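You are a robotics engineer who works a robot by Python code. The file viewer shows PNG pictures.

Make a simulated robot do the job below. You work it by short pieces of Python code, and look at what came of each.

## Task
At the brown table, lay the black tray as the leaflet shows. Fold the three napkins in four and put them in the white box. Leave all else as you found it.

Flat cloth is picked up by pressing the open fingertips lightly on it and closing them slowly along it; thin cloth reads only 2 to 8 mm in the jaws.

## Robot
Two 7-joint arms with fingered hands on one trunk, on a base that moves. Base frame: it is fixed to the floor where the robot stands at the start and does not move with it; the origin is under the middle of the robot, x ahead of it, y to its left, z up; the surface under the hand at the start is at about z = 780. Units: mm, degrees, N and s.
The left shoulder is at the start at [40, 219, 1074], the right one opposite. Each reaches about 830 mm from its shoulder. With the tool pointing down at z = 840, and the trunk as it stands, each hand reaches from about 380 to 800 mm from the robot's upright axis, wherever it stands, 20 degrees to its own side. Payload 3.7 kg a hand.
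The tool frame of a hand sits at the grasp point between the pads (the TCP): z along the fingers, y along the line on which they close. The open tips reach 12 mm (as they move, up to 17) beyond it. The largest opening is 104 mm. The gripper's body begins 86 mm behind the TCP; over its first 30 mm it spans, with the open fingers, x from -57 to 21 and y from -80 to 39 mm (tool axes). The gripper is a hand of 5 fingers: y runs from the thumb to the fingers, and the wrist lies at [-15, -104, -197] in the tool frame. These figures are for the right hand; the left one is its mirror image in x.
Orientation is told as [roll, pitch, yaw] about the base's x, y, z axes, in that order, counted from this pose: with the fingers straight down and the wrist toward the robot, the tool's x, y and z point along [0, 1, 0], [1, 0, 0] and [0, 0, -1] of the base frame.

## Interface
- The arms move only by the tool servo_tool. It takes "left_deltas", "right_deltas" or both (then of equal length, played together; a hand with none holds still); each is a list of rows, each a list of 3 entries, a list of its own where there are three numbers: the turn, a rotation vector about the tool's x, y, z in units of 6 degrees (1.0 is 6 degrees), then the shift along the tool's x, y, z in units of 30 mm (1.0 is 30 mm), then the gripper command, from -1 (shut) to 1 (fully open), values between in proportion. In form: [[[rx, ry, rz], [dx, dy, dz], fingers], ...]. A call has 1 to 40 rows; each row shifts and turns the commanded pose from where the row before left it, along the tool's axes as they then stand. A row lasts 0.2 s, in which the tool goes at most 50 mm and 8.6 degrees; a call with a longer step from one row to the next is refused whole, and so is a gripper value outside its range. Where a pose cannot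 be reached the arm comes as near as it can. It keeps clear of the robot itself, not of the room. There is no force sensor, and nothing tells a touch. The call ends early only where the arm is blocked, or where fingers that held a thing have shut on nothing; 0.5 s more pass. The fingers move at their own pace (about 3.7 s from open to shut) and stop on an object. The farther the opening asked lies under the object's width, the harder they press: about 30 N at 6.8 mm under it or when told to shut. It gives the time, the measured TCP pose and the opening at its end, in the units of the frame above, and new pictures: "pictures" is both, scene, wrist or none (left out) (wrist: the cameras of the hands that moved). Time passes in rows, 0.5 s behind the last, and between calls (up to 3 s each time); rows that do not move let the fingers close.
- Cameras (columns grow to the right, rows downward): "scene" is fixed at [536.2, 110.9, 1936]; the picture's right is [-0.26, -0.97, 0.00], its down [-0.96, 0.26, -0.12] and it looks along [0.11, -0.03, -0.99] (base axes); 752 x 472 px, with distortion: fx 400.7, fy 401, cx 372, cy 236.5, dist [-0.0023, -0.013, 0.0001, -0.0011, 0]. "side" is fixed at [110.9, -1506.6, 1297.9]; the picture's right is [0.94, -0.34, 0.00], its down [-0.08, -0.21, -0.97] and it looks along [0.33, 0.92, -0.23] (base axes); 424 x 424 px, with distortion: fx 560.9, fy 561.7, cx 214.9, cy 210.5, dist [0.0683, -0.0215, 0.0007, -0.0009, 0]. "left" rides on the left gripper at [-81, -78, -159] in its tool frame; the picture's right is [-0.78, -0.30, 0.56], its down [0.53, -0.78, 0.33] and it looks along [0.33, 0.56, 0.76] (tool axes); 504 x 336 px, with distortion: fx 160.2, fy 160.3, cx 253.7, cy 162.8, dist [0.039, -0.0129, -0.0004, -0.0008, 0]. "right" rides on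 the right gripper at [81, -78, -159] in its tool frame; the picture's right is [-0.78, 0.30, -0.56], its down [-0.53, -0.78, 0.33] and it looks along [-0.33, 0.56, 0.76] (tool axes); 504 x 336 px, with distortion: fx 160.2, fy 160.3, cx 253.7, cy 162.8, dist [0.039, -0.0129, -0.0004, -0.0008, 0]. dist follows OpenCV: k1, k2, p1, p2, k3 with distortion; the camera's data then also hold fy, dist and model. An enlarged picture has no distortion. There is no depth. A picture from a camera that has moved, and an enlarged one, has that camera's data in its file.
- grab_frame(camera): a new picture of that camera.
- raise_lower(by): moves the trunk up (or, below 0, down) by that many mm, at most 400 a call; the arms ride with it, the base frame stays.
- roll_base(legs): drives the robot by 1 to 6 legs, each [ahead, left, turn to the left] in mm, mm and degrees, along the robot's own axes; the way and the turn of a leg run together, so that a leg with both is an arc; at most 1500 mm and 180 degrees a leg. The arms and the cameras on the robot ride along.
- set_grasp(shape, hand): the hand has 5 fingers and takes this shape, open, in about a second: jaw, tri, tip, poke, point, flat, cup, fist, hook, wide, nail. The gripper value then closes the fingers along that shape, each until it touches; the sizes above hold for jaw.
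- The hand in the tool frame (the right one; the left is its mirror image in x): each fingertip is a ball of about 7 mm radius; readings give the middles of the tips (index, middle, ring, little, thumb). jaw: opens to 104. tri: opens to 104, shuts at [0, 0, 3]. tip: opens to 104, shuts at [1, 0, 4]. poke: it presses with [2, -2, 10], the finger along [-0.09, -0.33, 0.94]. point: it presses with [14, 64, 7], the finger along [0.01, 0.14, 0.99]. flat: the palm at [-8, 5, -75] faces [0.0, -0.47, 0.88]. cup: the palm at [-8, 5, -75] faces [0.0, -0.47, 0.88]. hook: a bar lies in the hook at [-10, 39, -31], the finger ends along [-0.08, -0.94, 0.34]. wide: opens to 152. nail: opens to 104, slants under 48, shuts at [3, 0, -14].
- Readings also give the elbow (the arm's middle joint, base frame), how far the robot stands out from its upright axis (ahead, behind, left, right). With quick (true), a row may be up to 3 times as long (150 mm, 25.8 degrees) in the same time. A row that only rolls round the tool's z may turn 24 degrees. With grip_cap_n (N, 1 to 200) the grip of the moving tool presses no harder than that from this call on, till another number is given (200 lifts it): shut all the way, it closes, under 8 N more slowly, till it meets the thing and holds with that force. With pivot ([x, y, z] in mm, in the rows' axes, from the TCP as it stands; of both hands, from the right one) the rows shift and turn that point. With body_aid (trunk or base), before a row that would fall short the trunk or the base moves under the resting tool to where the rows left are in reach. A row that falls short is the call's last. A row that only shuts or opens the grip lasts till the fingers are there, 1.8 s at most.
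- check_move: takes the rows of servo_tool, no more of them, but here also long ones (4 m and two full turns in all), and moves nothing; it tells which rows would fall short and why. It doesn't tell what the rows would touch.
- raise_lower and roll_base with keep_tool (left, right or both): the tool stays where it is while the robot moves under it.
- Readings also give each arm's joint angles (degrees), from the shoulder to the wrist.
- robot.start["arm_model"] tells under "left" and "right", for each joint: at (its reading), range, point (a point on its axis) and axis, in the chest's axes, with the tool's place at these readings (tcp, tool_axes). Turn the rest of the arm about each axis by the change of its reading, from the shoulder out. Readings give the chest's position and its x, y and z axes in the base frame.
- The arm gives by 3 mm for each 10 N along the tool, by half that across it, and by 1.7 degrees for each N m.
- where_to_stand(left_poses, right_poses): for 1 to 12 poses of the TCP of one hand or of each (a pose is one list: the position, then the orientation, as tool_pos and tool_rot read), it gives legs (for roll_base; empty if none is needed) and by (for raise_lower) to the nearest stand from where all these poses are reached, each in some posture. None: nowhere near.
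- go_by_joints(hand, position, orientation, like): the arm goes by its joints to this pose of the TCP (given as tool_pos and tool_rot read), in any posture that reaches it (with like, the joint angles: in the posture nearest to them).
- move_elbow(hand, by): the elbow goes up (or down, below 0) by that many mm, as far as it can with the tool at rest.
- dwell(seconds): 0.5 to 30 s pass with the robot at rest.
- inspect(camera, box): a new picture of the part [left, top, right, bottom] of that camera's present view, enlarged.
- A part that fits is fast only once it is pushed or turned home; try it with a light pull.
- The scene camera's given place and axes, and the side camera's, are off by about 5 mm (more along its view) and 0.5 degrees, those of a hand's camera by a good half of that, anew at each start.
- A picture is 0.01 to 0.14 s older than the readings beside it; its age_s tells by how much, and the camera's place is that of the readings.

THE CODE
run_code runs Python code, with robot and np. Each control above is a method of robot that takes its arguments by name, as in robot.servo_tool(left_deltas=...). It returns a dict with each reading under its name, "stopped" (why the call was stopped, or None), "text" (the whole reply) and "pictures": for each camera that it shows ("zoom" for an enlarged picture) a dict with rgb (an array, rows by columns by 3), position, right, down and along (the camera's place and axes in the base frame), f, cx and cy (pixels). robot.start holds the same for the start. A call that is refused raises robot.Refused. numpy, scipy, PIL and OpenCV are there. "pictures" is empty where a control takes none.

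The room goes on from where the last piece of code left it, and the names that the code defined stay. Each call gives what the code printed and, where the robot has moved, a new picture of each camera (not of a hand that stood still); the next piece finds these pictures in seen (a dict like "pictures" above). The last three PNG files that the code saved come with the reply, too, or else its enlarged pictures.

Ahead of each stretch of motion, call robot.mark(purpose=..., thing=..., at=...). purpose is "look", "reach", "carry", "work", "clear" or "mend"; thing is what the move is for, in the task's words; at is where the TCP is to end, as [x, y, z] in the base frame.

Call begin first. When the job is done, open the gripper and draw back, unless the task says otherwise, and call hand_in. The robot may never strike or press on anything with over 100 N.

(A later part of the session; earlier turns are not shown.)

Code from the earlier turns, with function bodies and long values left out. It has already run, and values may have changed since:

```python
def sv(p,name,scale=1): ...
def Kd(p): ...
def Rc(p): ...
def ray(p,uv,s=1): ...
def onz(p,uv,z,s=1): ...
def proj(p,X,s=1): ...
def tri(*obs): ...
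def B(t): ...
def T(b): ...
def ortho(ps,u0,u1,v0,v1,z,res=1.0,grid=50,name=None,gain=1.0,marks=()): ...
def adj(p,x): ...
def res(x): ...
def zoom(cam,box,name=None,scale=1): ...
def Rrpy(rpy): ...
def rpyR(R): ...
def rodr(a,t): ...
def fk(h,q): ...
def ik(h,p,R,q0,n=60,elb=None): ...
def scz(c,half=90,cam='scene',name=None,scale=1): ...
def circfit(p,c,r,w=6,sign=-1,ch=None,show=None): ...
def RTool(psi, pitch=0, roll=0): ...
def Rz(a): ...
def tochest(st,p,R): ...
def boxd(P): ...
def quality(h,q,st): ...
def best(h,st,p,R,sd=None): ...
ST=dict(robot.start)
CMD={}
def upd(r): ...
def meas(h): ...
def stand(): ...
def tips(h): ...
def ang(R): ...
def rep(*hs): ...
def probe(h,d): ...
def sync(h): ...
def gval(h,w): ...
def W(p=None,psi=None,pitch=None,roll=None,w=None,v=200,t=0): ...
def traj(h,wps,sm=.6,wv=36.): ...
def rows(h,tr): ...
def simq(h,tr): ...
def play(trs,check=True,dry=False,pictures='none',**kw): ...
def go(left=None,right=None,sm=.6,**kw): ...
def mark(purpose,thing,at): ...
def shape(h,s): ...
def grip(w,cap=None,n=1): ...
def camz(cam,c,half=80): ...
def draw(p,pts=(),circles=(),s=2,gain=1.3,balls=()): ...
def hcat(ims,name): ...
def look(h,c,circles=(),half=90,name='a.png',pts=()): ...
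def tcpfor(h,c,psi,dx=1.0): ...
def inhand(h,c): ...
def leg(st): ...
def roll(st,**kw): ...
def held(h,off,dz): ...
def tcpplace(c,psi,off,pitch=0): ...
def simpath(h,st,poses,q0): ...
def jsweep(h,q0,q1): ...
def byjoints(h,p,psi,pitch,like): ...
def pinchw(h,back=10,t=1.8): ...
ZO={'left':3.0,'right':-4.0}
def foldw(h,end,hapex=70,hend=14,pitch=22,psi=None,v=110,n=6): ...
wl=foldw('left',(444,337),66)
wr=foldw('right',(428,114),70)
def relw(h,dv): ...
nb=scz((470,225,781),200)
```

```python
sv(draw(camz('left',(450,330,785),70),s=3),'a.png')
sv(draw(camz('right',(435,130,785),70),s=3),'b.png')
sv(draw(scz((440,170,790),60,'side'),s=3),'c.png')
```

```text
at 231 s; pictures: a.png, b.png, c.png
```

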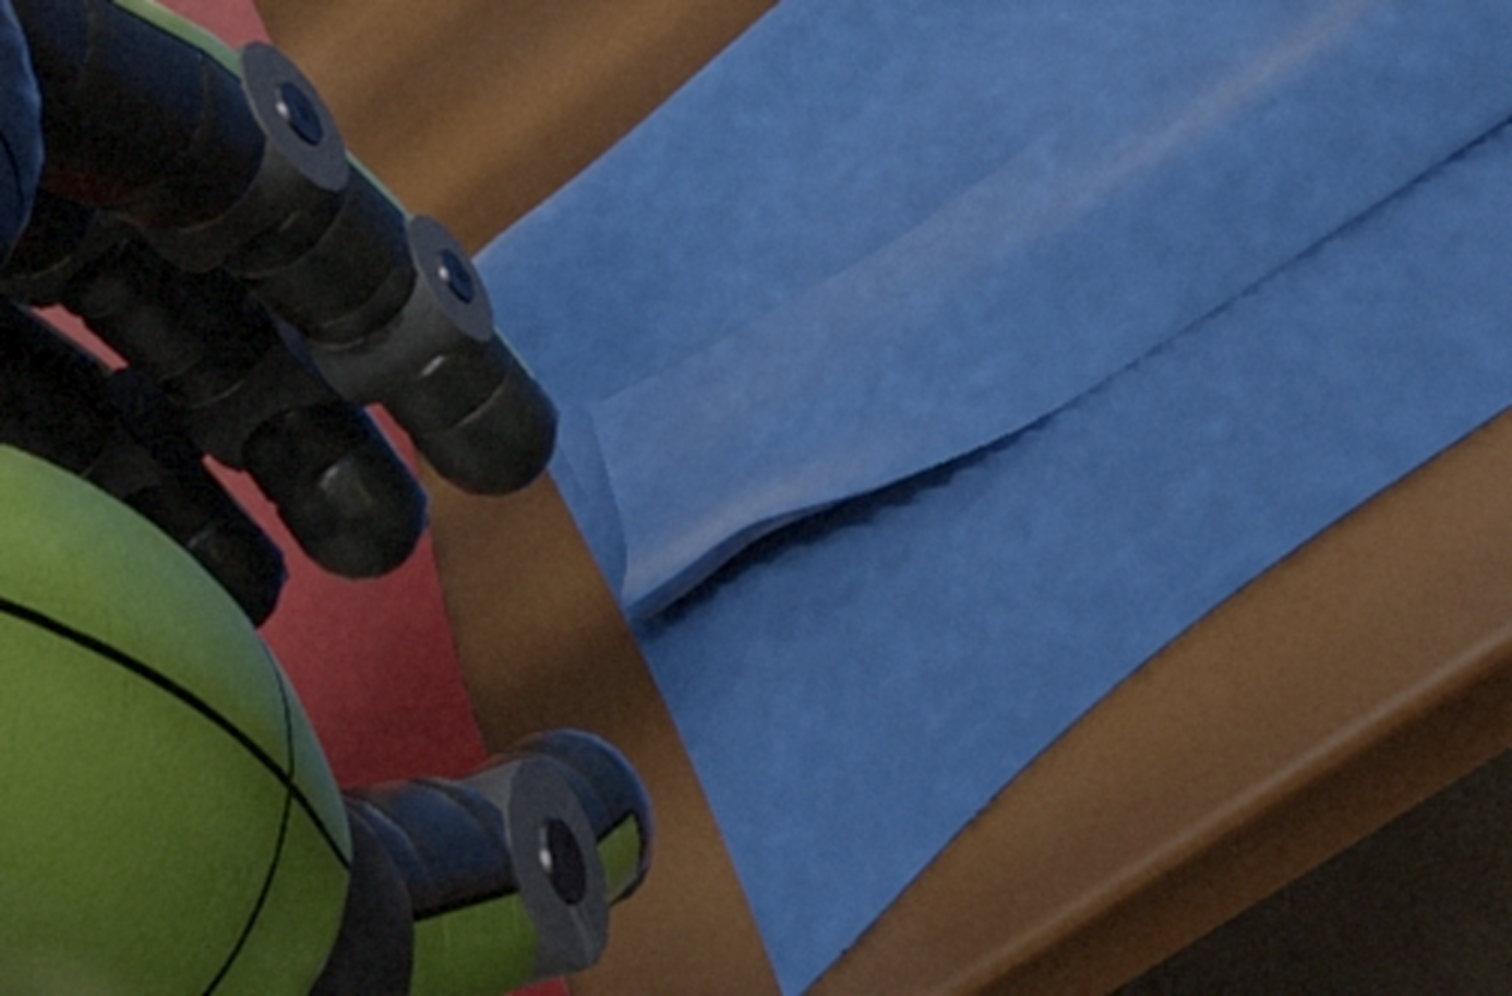

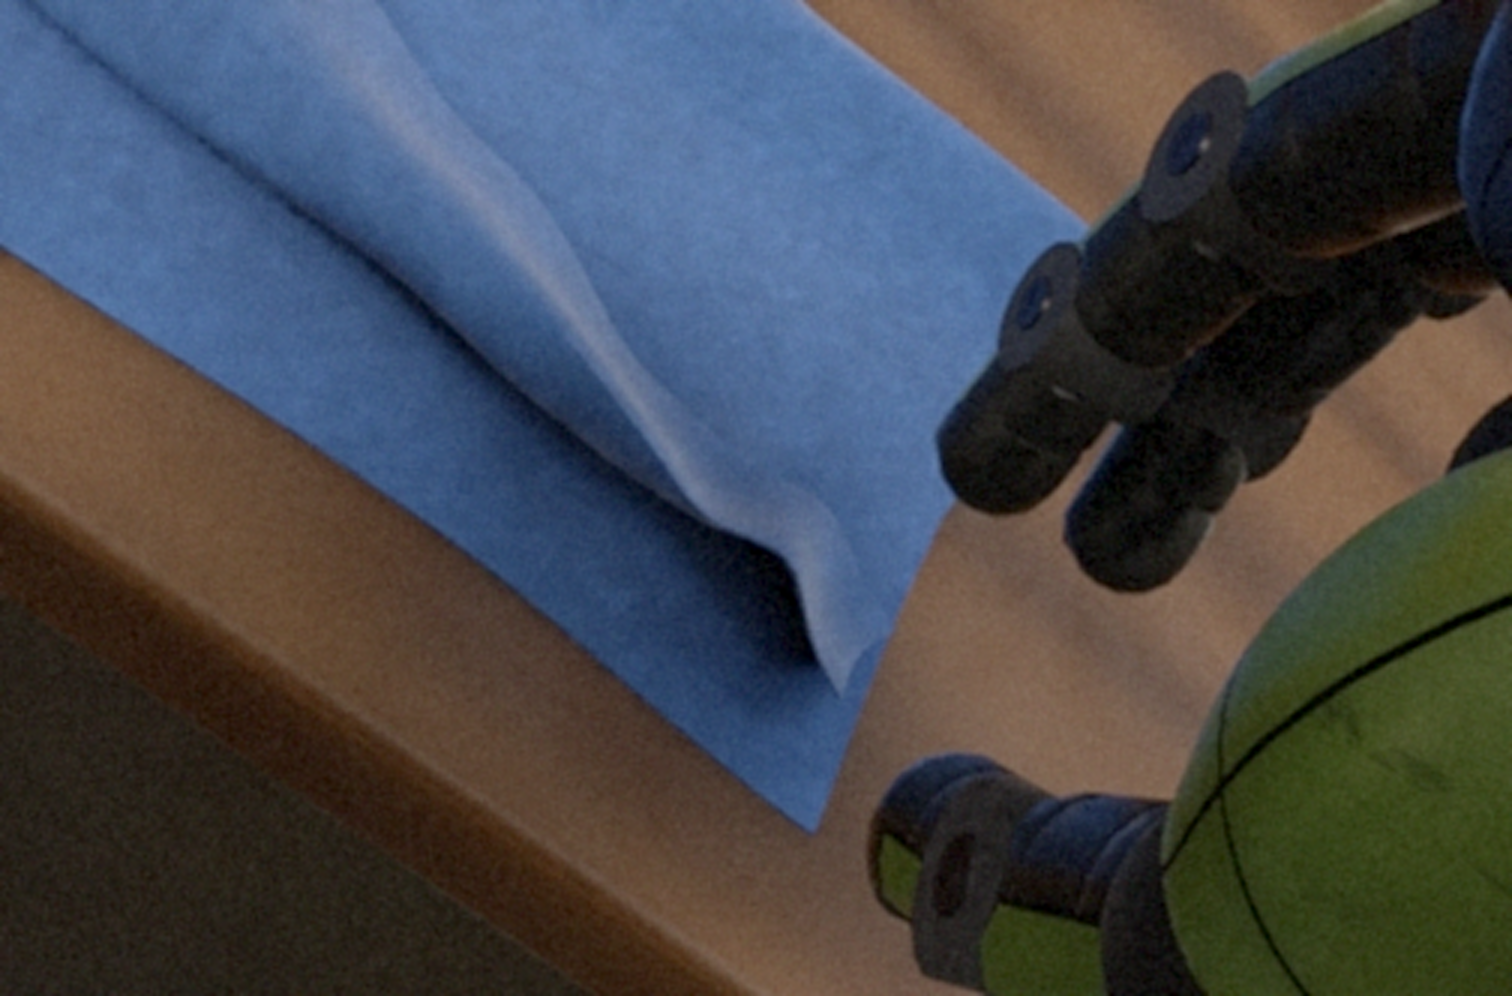

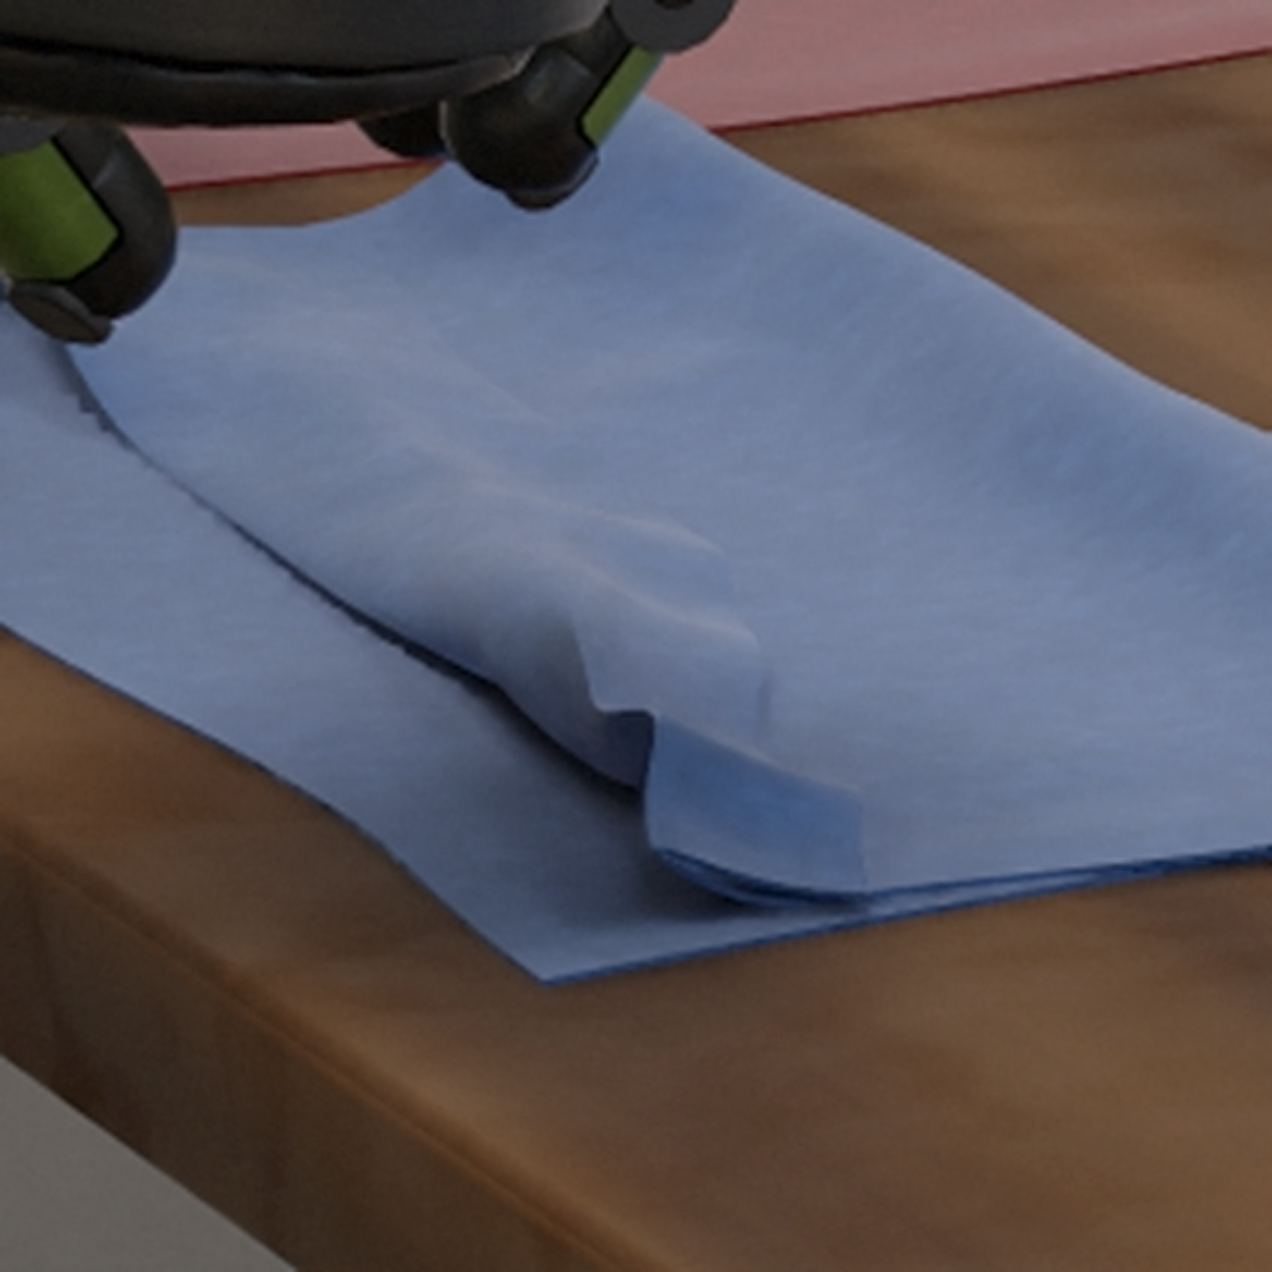

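```python
mark('mend','blue napkin',(442,332,795))
wl=[W((485,332,830),0,0,0,w=10,v=110),W((485,332,796),v=40)]
go(left=wl,sm=.4,grip_cap_n=10); rep('left'); print(ST['left_fingertips'])
a2,b2=look('left',(475,332,790),half=65,name='b.png')
```

```text
left at [485.3 332.9 796.9] psi,pitch,roll [-0.  -0.1 -0. ] cmd-meas [-0.3 -0.9 -0.9] w 11.6 q [65, 37, -76, 114, 36, -85, 73] elbow [277. 622. 970.]
t 233.5 stand [  -6.6  227.9    0.1 1075.6]
[[-5.8, 12.0, 4.5], [10.7, 12.4, 4.8], [26.8, 12.7, -0.4], [42.7, 15.2, -12.3], [0.4, -12.5, 2.5]]
at 234 s; pictures: scene, left, side, b.png
```

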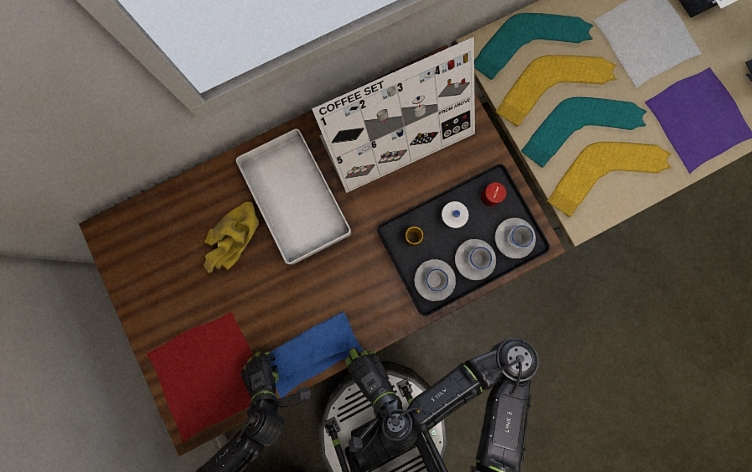

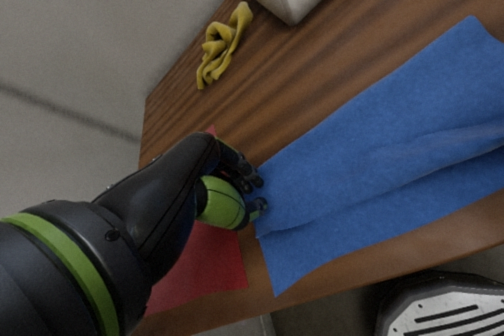

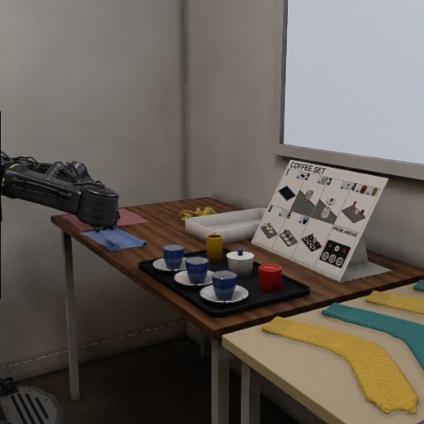

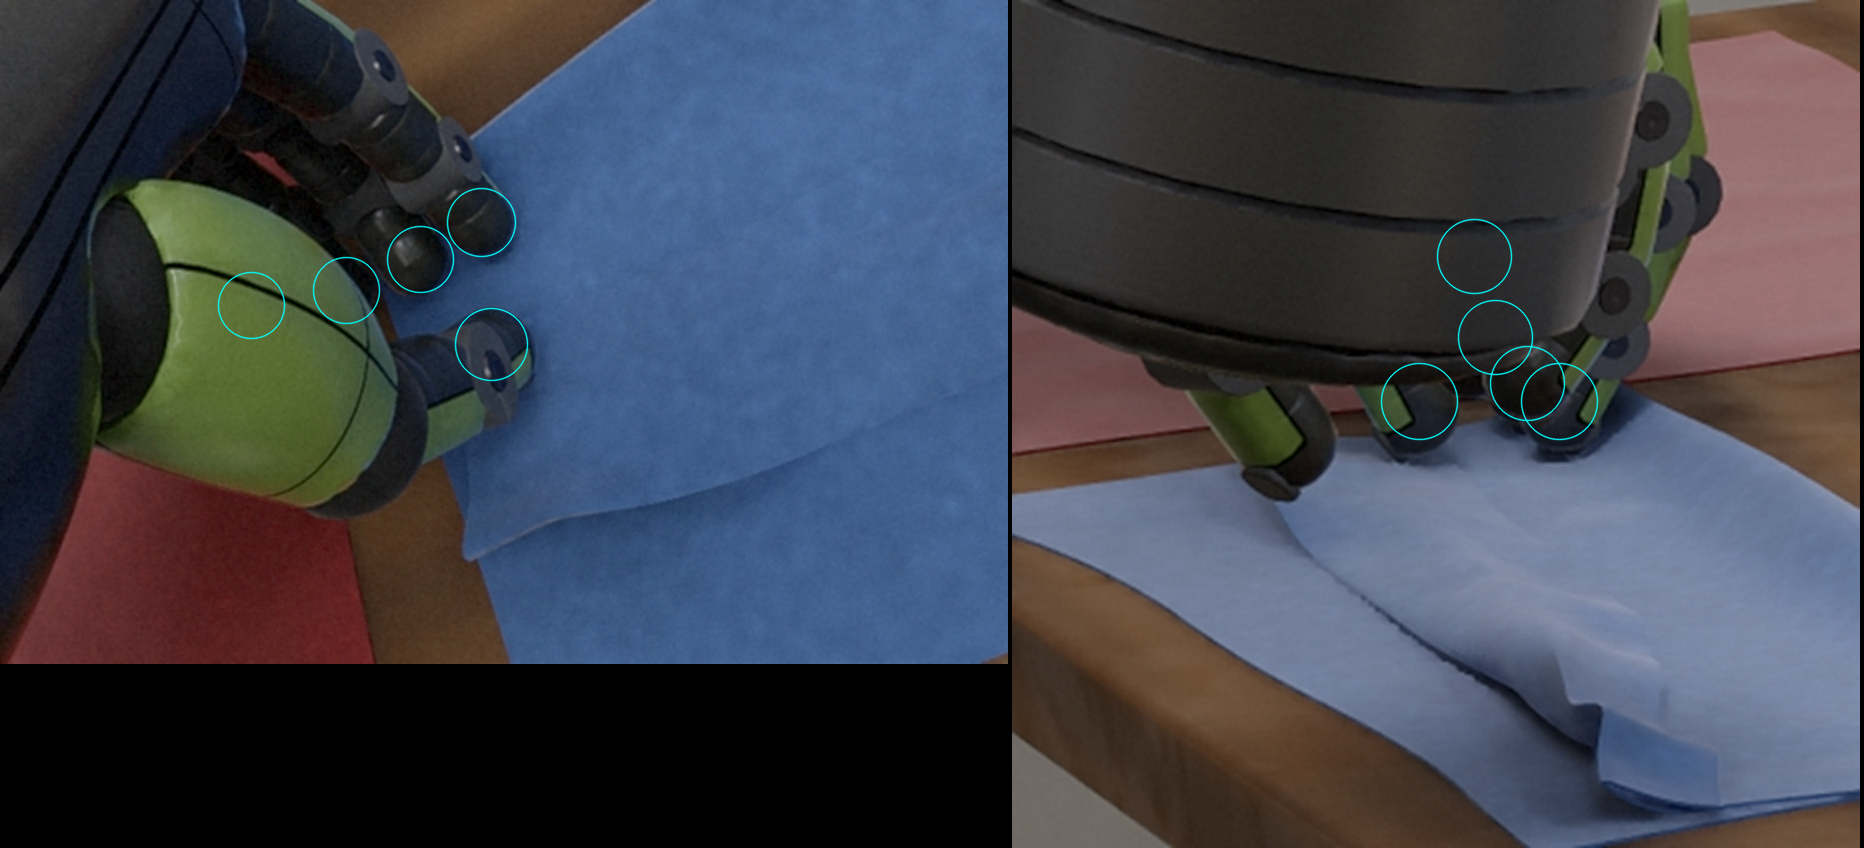

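```python
go(left=[W((485,332,795.2),0,2,t=.3),W((465.5,332,795.0),0,1.5,w=50,t=1.8)],sm=.2); rep('left'); print(ST['left_fingertips'])
a2,b2=look('left',(455,322,790),half=75,name='b.png')
nb=scz((470,225,781),200); _=ortho(nb,340,560,50,400,784,.4,grid=20,name='a.png',gain=1.3)
```

```text
left at [465.6 332.9 795.9] psi,pitch,roll [-0.   1.3  0.2] cmd-meas [-0.1 -0.9 -0.9] w 51.6 q [64, 38, -76, 119, 33, -87, 76] elbow [271. 627. 965.]
t 236.4 stand [  -6.6  227.9    0.1 1075.6]
[[-6.6, 31.1, 4.4], [11.2, 32.4, 3.8], [28.5, 33.8, -0.1], [42.8, 35.4, -11.3], [0.2, -36.4, 2.6]]
at 238 s; pictures: scene, left, side, b.png, a.png
```

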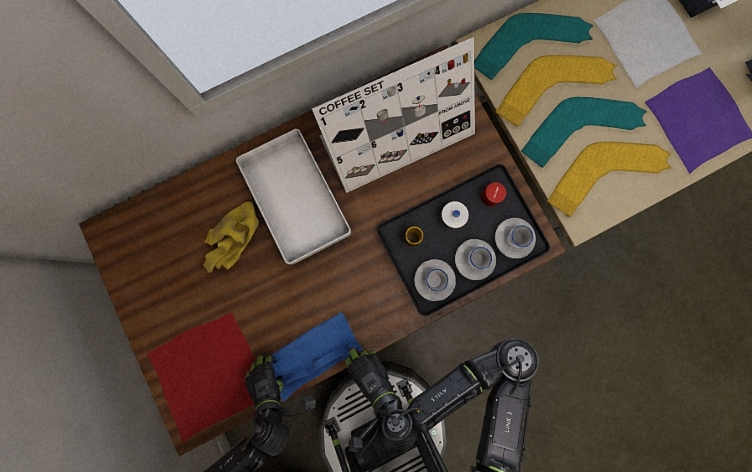

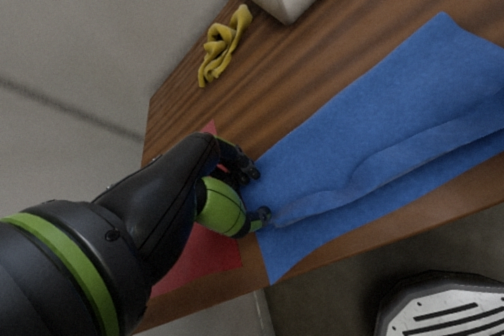

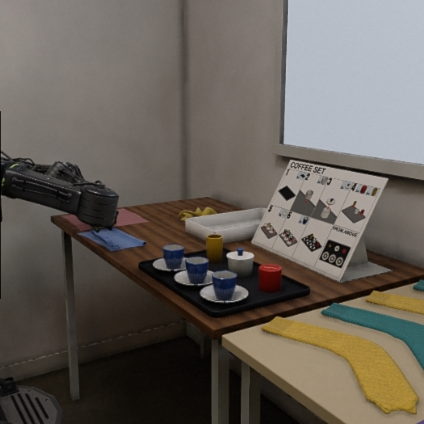

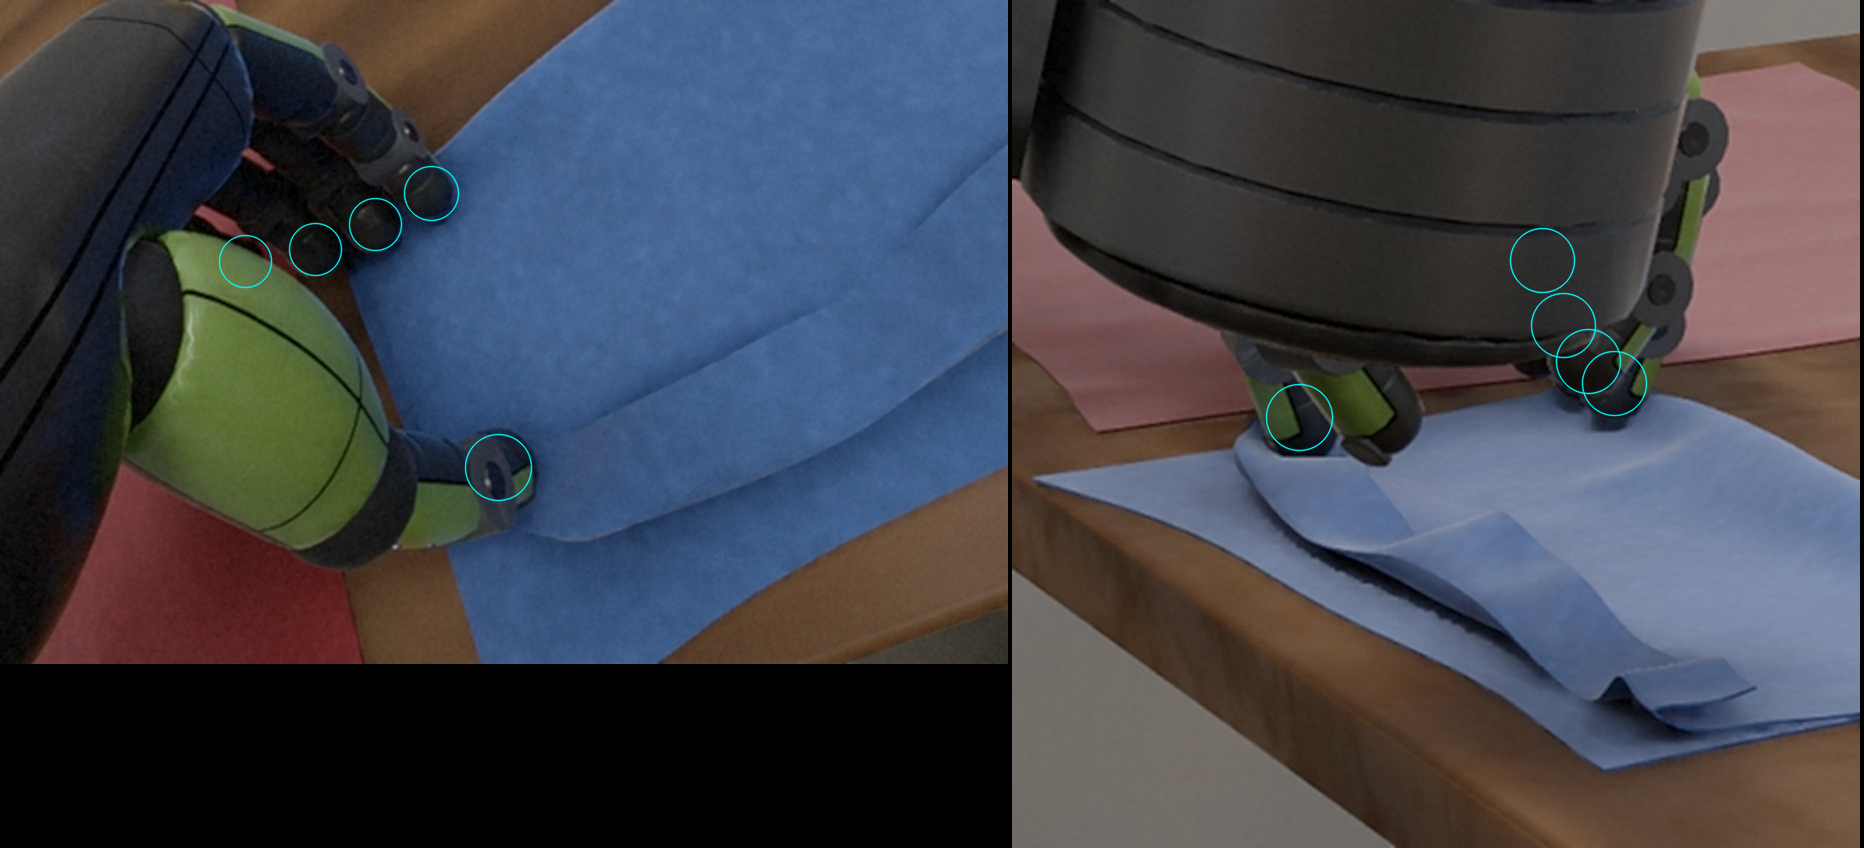

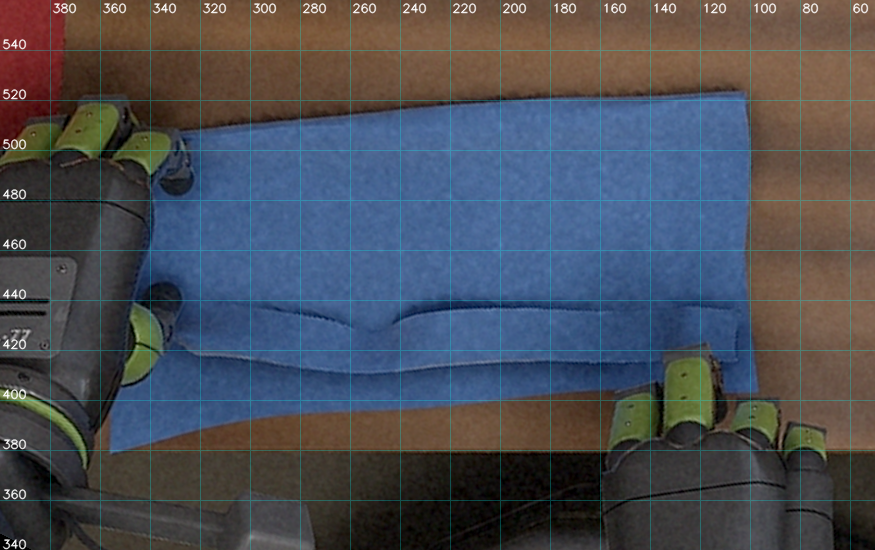

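```python
mark('mend','blue napkin',(372,243,802))
wl=[W((None,None,822),v=60),W((425,250,830),0,-8,w=56,v=120)]
wr=[W((420,60,890),v=120),W((470,-10,905),15,0,v=120)]
go(left=wl,right=wr,sm=.4,dry=True); go(left=wl,right=wr,sm=.4); rep()
nb=scz((450,225,781),180); _=ortho(nb,340,560,50,400,784,.4,grid=20,name='a.png',gain=1.3)
sd=scz((430,230,790),75,'side'); sv(draw(sd,s=3,balls=tips('left')),'b.png')
lc=camz('left',(430,200,785),120); sv(draw(lc,s=3),'c.png')
```

```text
left 9 rows; sim (array([  69.,   22.,  -74.,  114.,   45., -101.,   80.]), array([ 14.1, 131.8, 965.6]), np.float64(0.2))
right 9 rows; sim (array([ 83.,  65., -77., 119.,  67., -69.,  41.]), array([   3. ,  162.6, 1010.8]), np.float64(6.8))
every row is in reach
left 
left at [425.  251.1 829.7] psi,pitch,roll [-0.  -8.1 -0.1] cmd-meas [ 0.  -1.1  0.3] w 54.5 q [68, 23, -74, 115, 45, -101, 81] elbow [315. 551. 972.]
right at [470.2 -10.1 904.3] psi,pitch,roll [15.1  0.1 -0.1] cmd-meas [-0.2  0.1  0.7] w 22.1 q [80, 65, -73, 119, 67, -70, 41] elbow [ 184. -271. 1056.]
t 240.4 stand [  -6.6  227.9    0.1 1076. ]
at 240 s; pictures: scene, right, left, side, a.png, b.png, c.png
```

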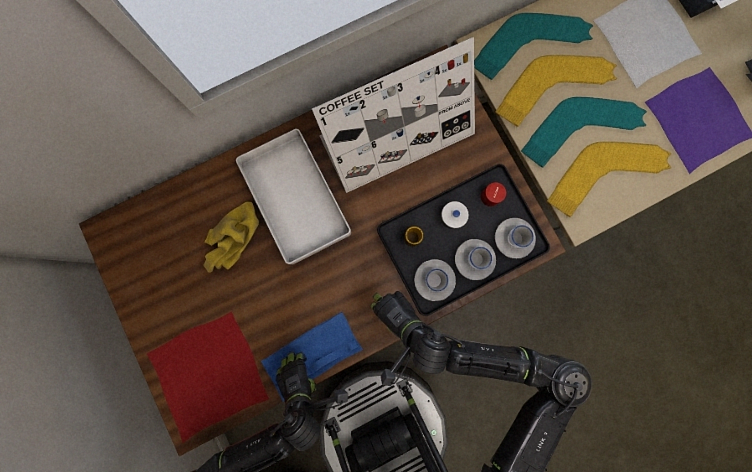

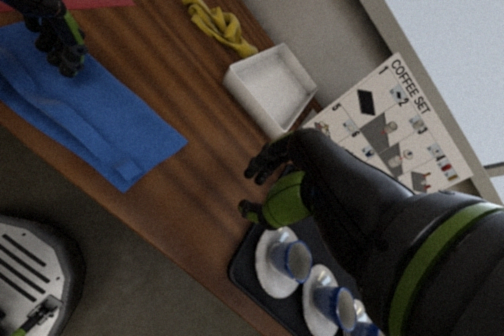

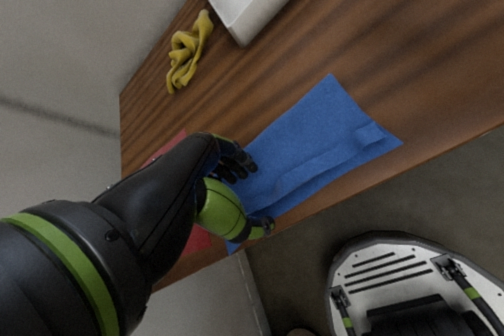

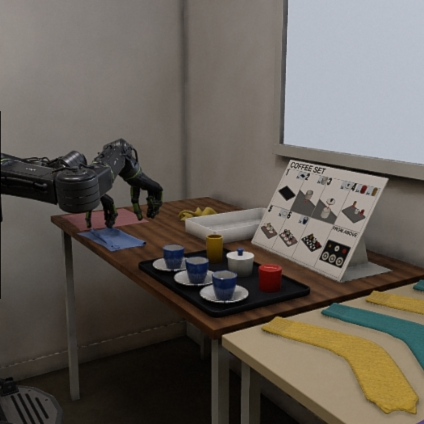

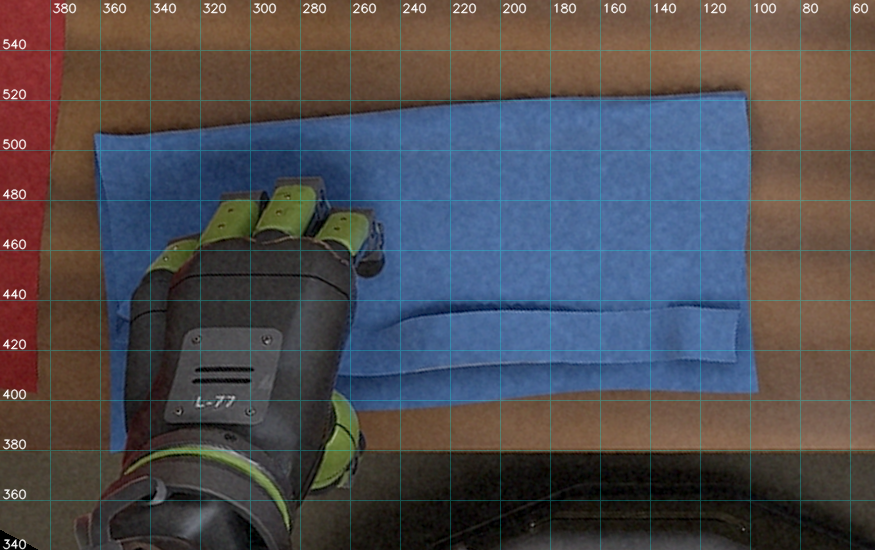

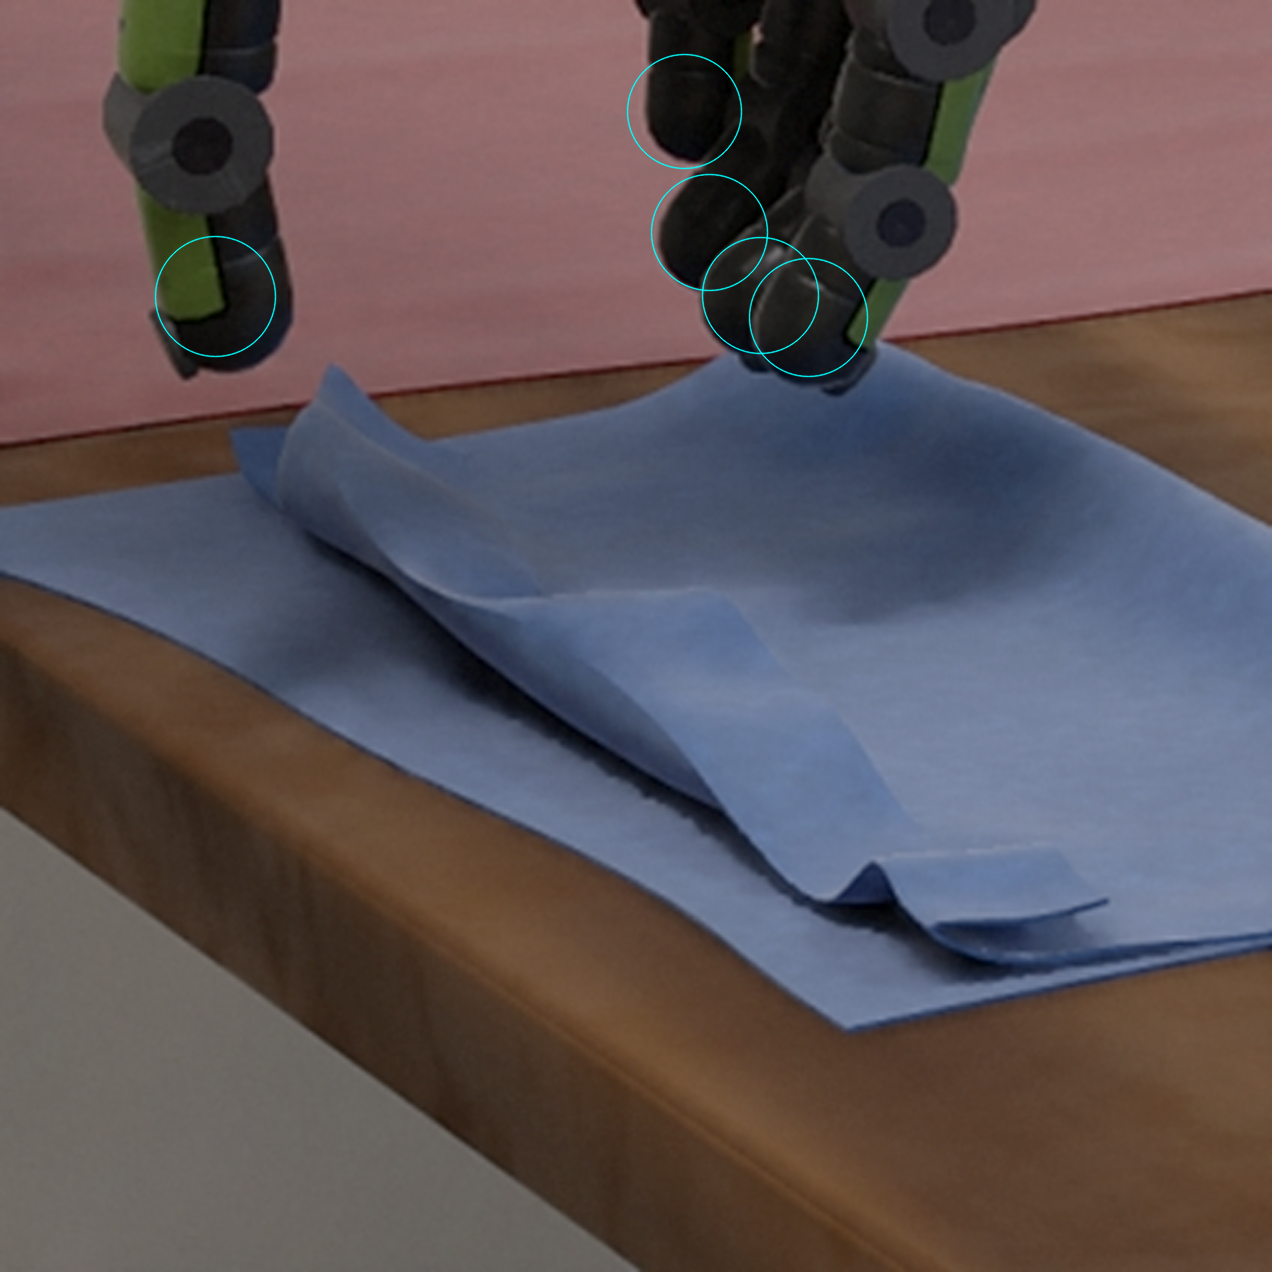

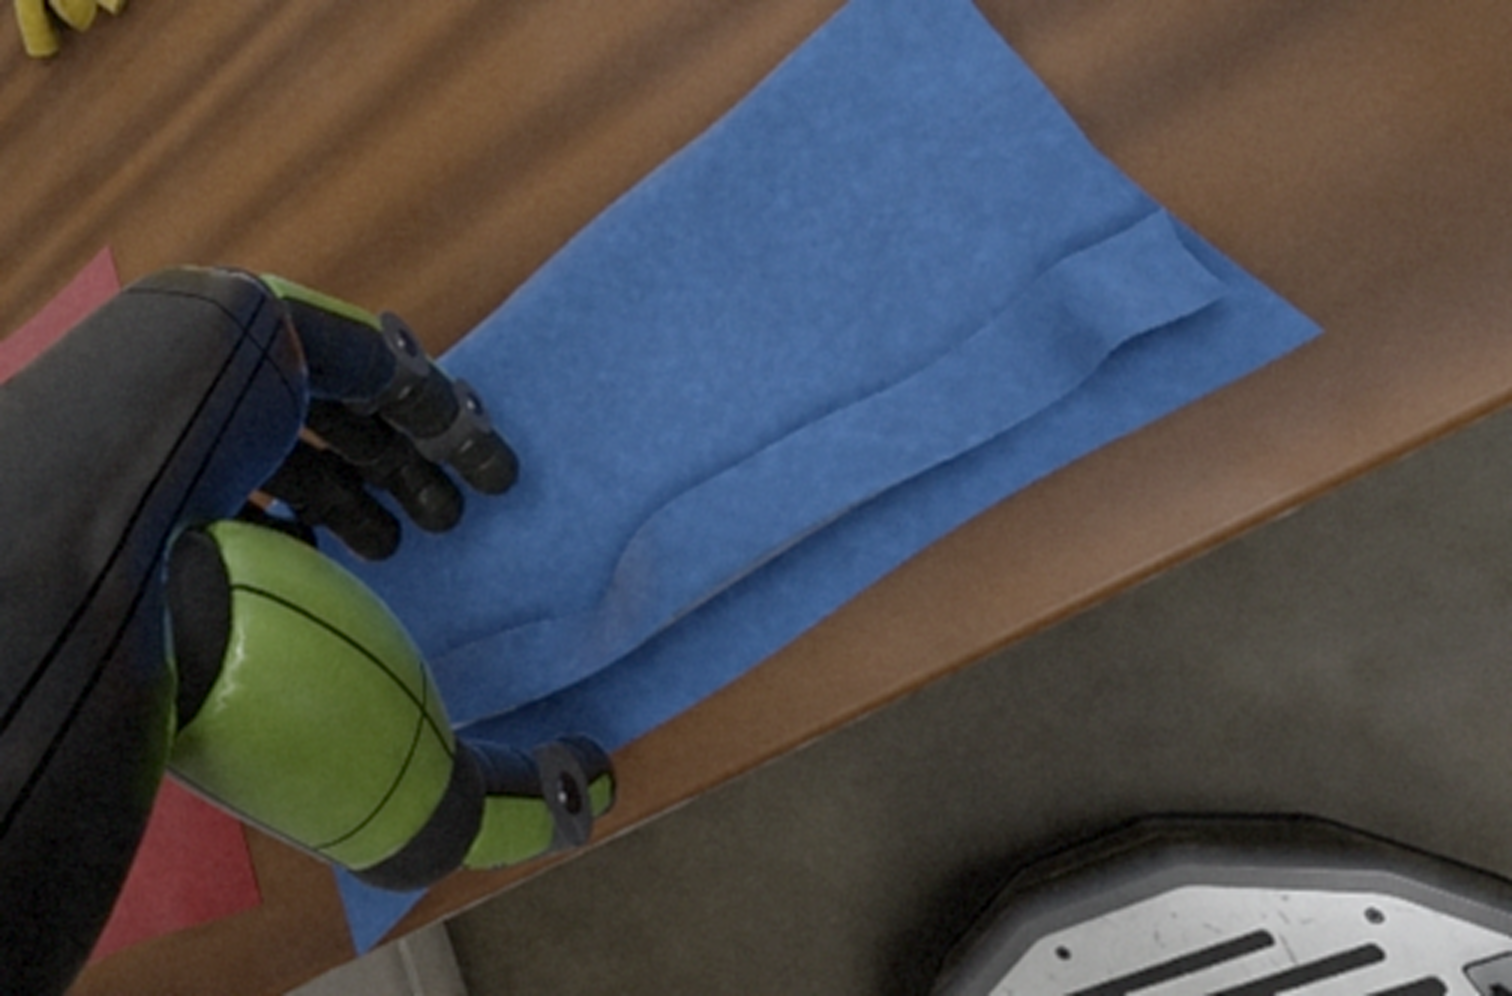

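```python
def onv(p,uv,v,s=1):
    d=T(ray(p,uv,s));o=T(p['position']); return o+d*(v-o[1])/d[1]
def onu(p,uv,u,s=1):
    d=T(ray(p,uv,s));o=T(p['position']); return o+d*(u-o[0])/d[0]
print('corner',T(tri((lc,(1163,206),3),(sd,(1108,901),3))[0]))
print('crease end',T(tri((lc,(1226,295),3),(sd,(935,925),3))[0]))
for uv,u in [((718,592),436),((835,715),437),((915,830),437),((1058,848),438),((548,595),427),((450,490),436)]: print(uv,onu(sd,uv,u,3))
print(onv(sd,(333,365),335,3),onv(sd,(230,430),352,3),onv(sd,(282,490),320,3))
rc=camz('right',(425,300,785),90); sv(draw(rc,s=3),'a.png')
```

```text
corner [437.2 101.8 790. ]
crease end [416.8 104.2 789.4]
(718, 592) [436.  219.1 797.2]
(835, 715) [437.  185.9 790.2]
(915, 830) [437.  162.4 782.3]
(1058, 848) [438.  121.8 790.3]
(548, 595) [427.  251.3 790.5]
(450, 490) [436.  308.4 788.8]
[431.4 335.  799.2] [423.8 352.  788.1] [418.9 320.  788.6]
at 240 s; pictures: a.png
```

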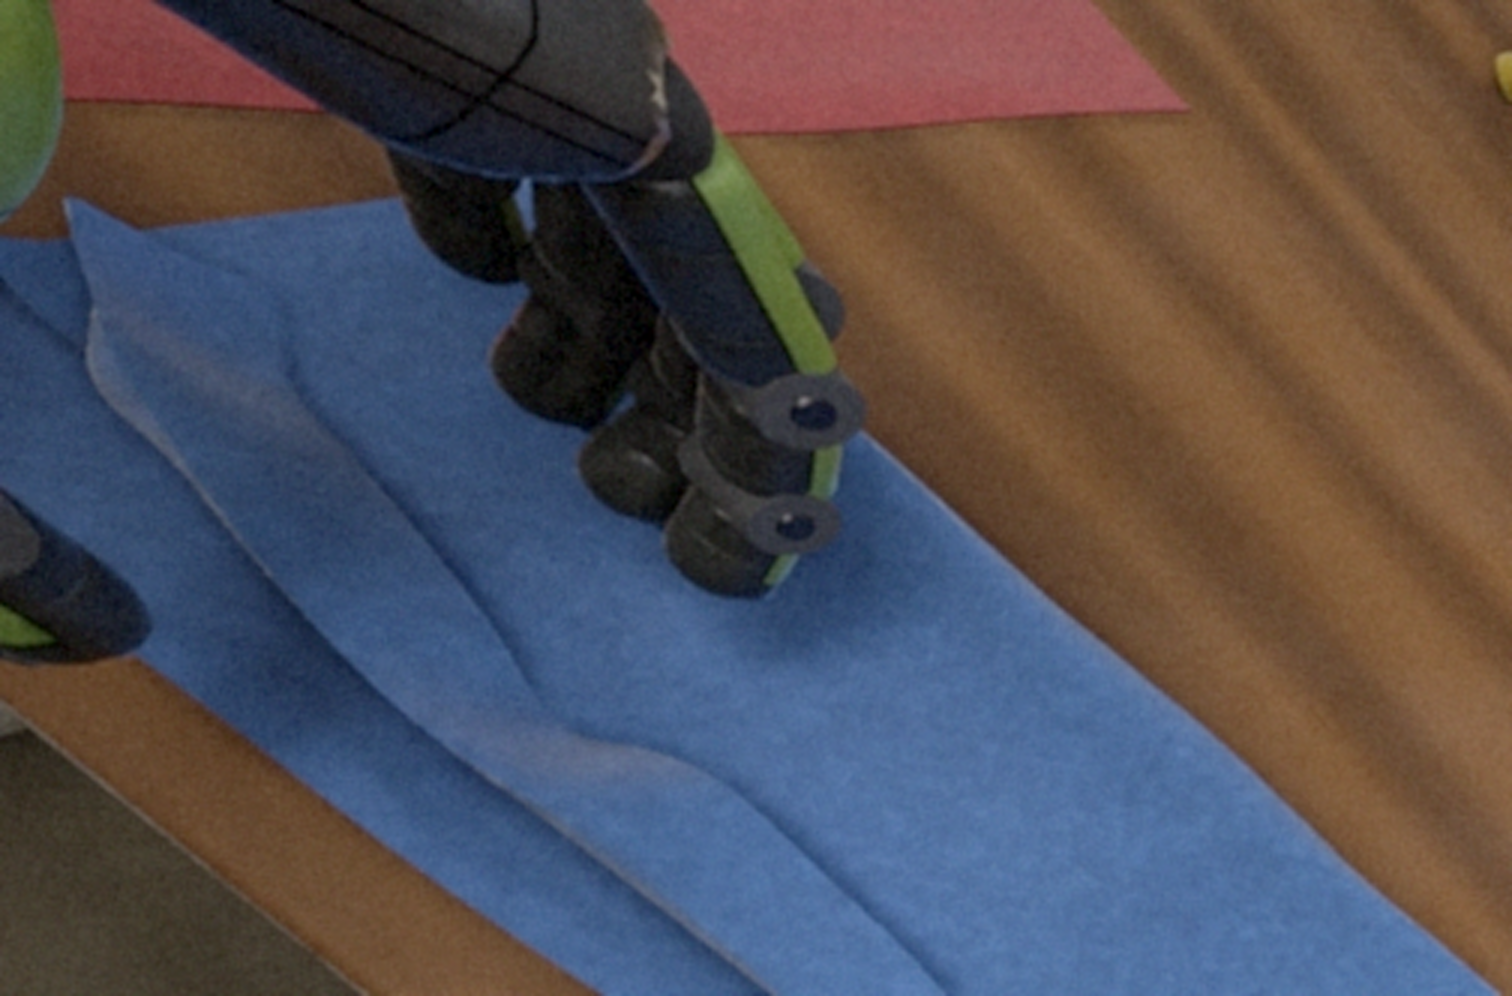

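```python
wl=[W((425,214,815),v=80),W((424,214,801.5),v=40),W((368,214,801.5),v=40)]
go(left=wl,sm=.3,dry=True); go(left=wl,sm=.3); rep('left')
nb=scz((450,225,781),180); _=ortho(nb,340,560,50,400,784,.4,grid=20,name='a.png',gain=1.3)
sd=scz((420,230,790),75,'side'); sv(draw(sd,s=3,balls=tips('left')),'b.png')
rc=camz('right',(420,230,785),140); sv(draw(rc,s=3),'c.png')
```

```text
left 13 rows; sim (array([  64.,   16.,  -79.,  119.,   40., -106.,   90.]), array([  8.8, 118. , 946.5]), np.float64(0.3))
every row is in reach
left 
left at [368.4 214.8 801.1] psi,pitch,roll [-0.1 -8.1 -0.1] cmd-meas [-0.4 -0.8  0.4] w 54.5 q [68, 17, -82, 120, 42, -104, 93] elbow [322. 519. 962.]
t 243.3 stand [  -6.6  227.9    0.1 1076.8]
at 244 s; pictures: scene, left, side, a.png, b.png, c.png
```

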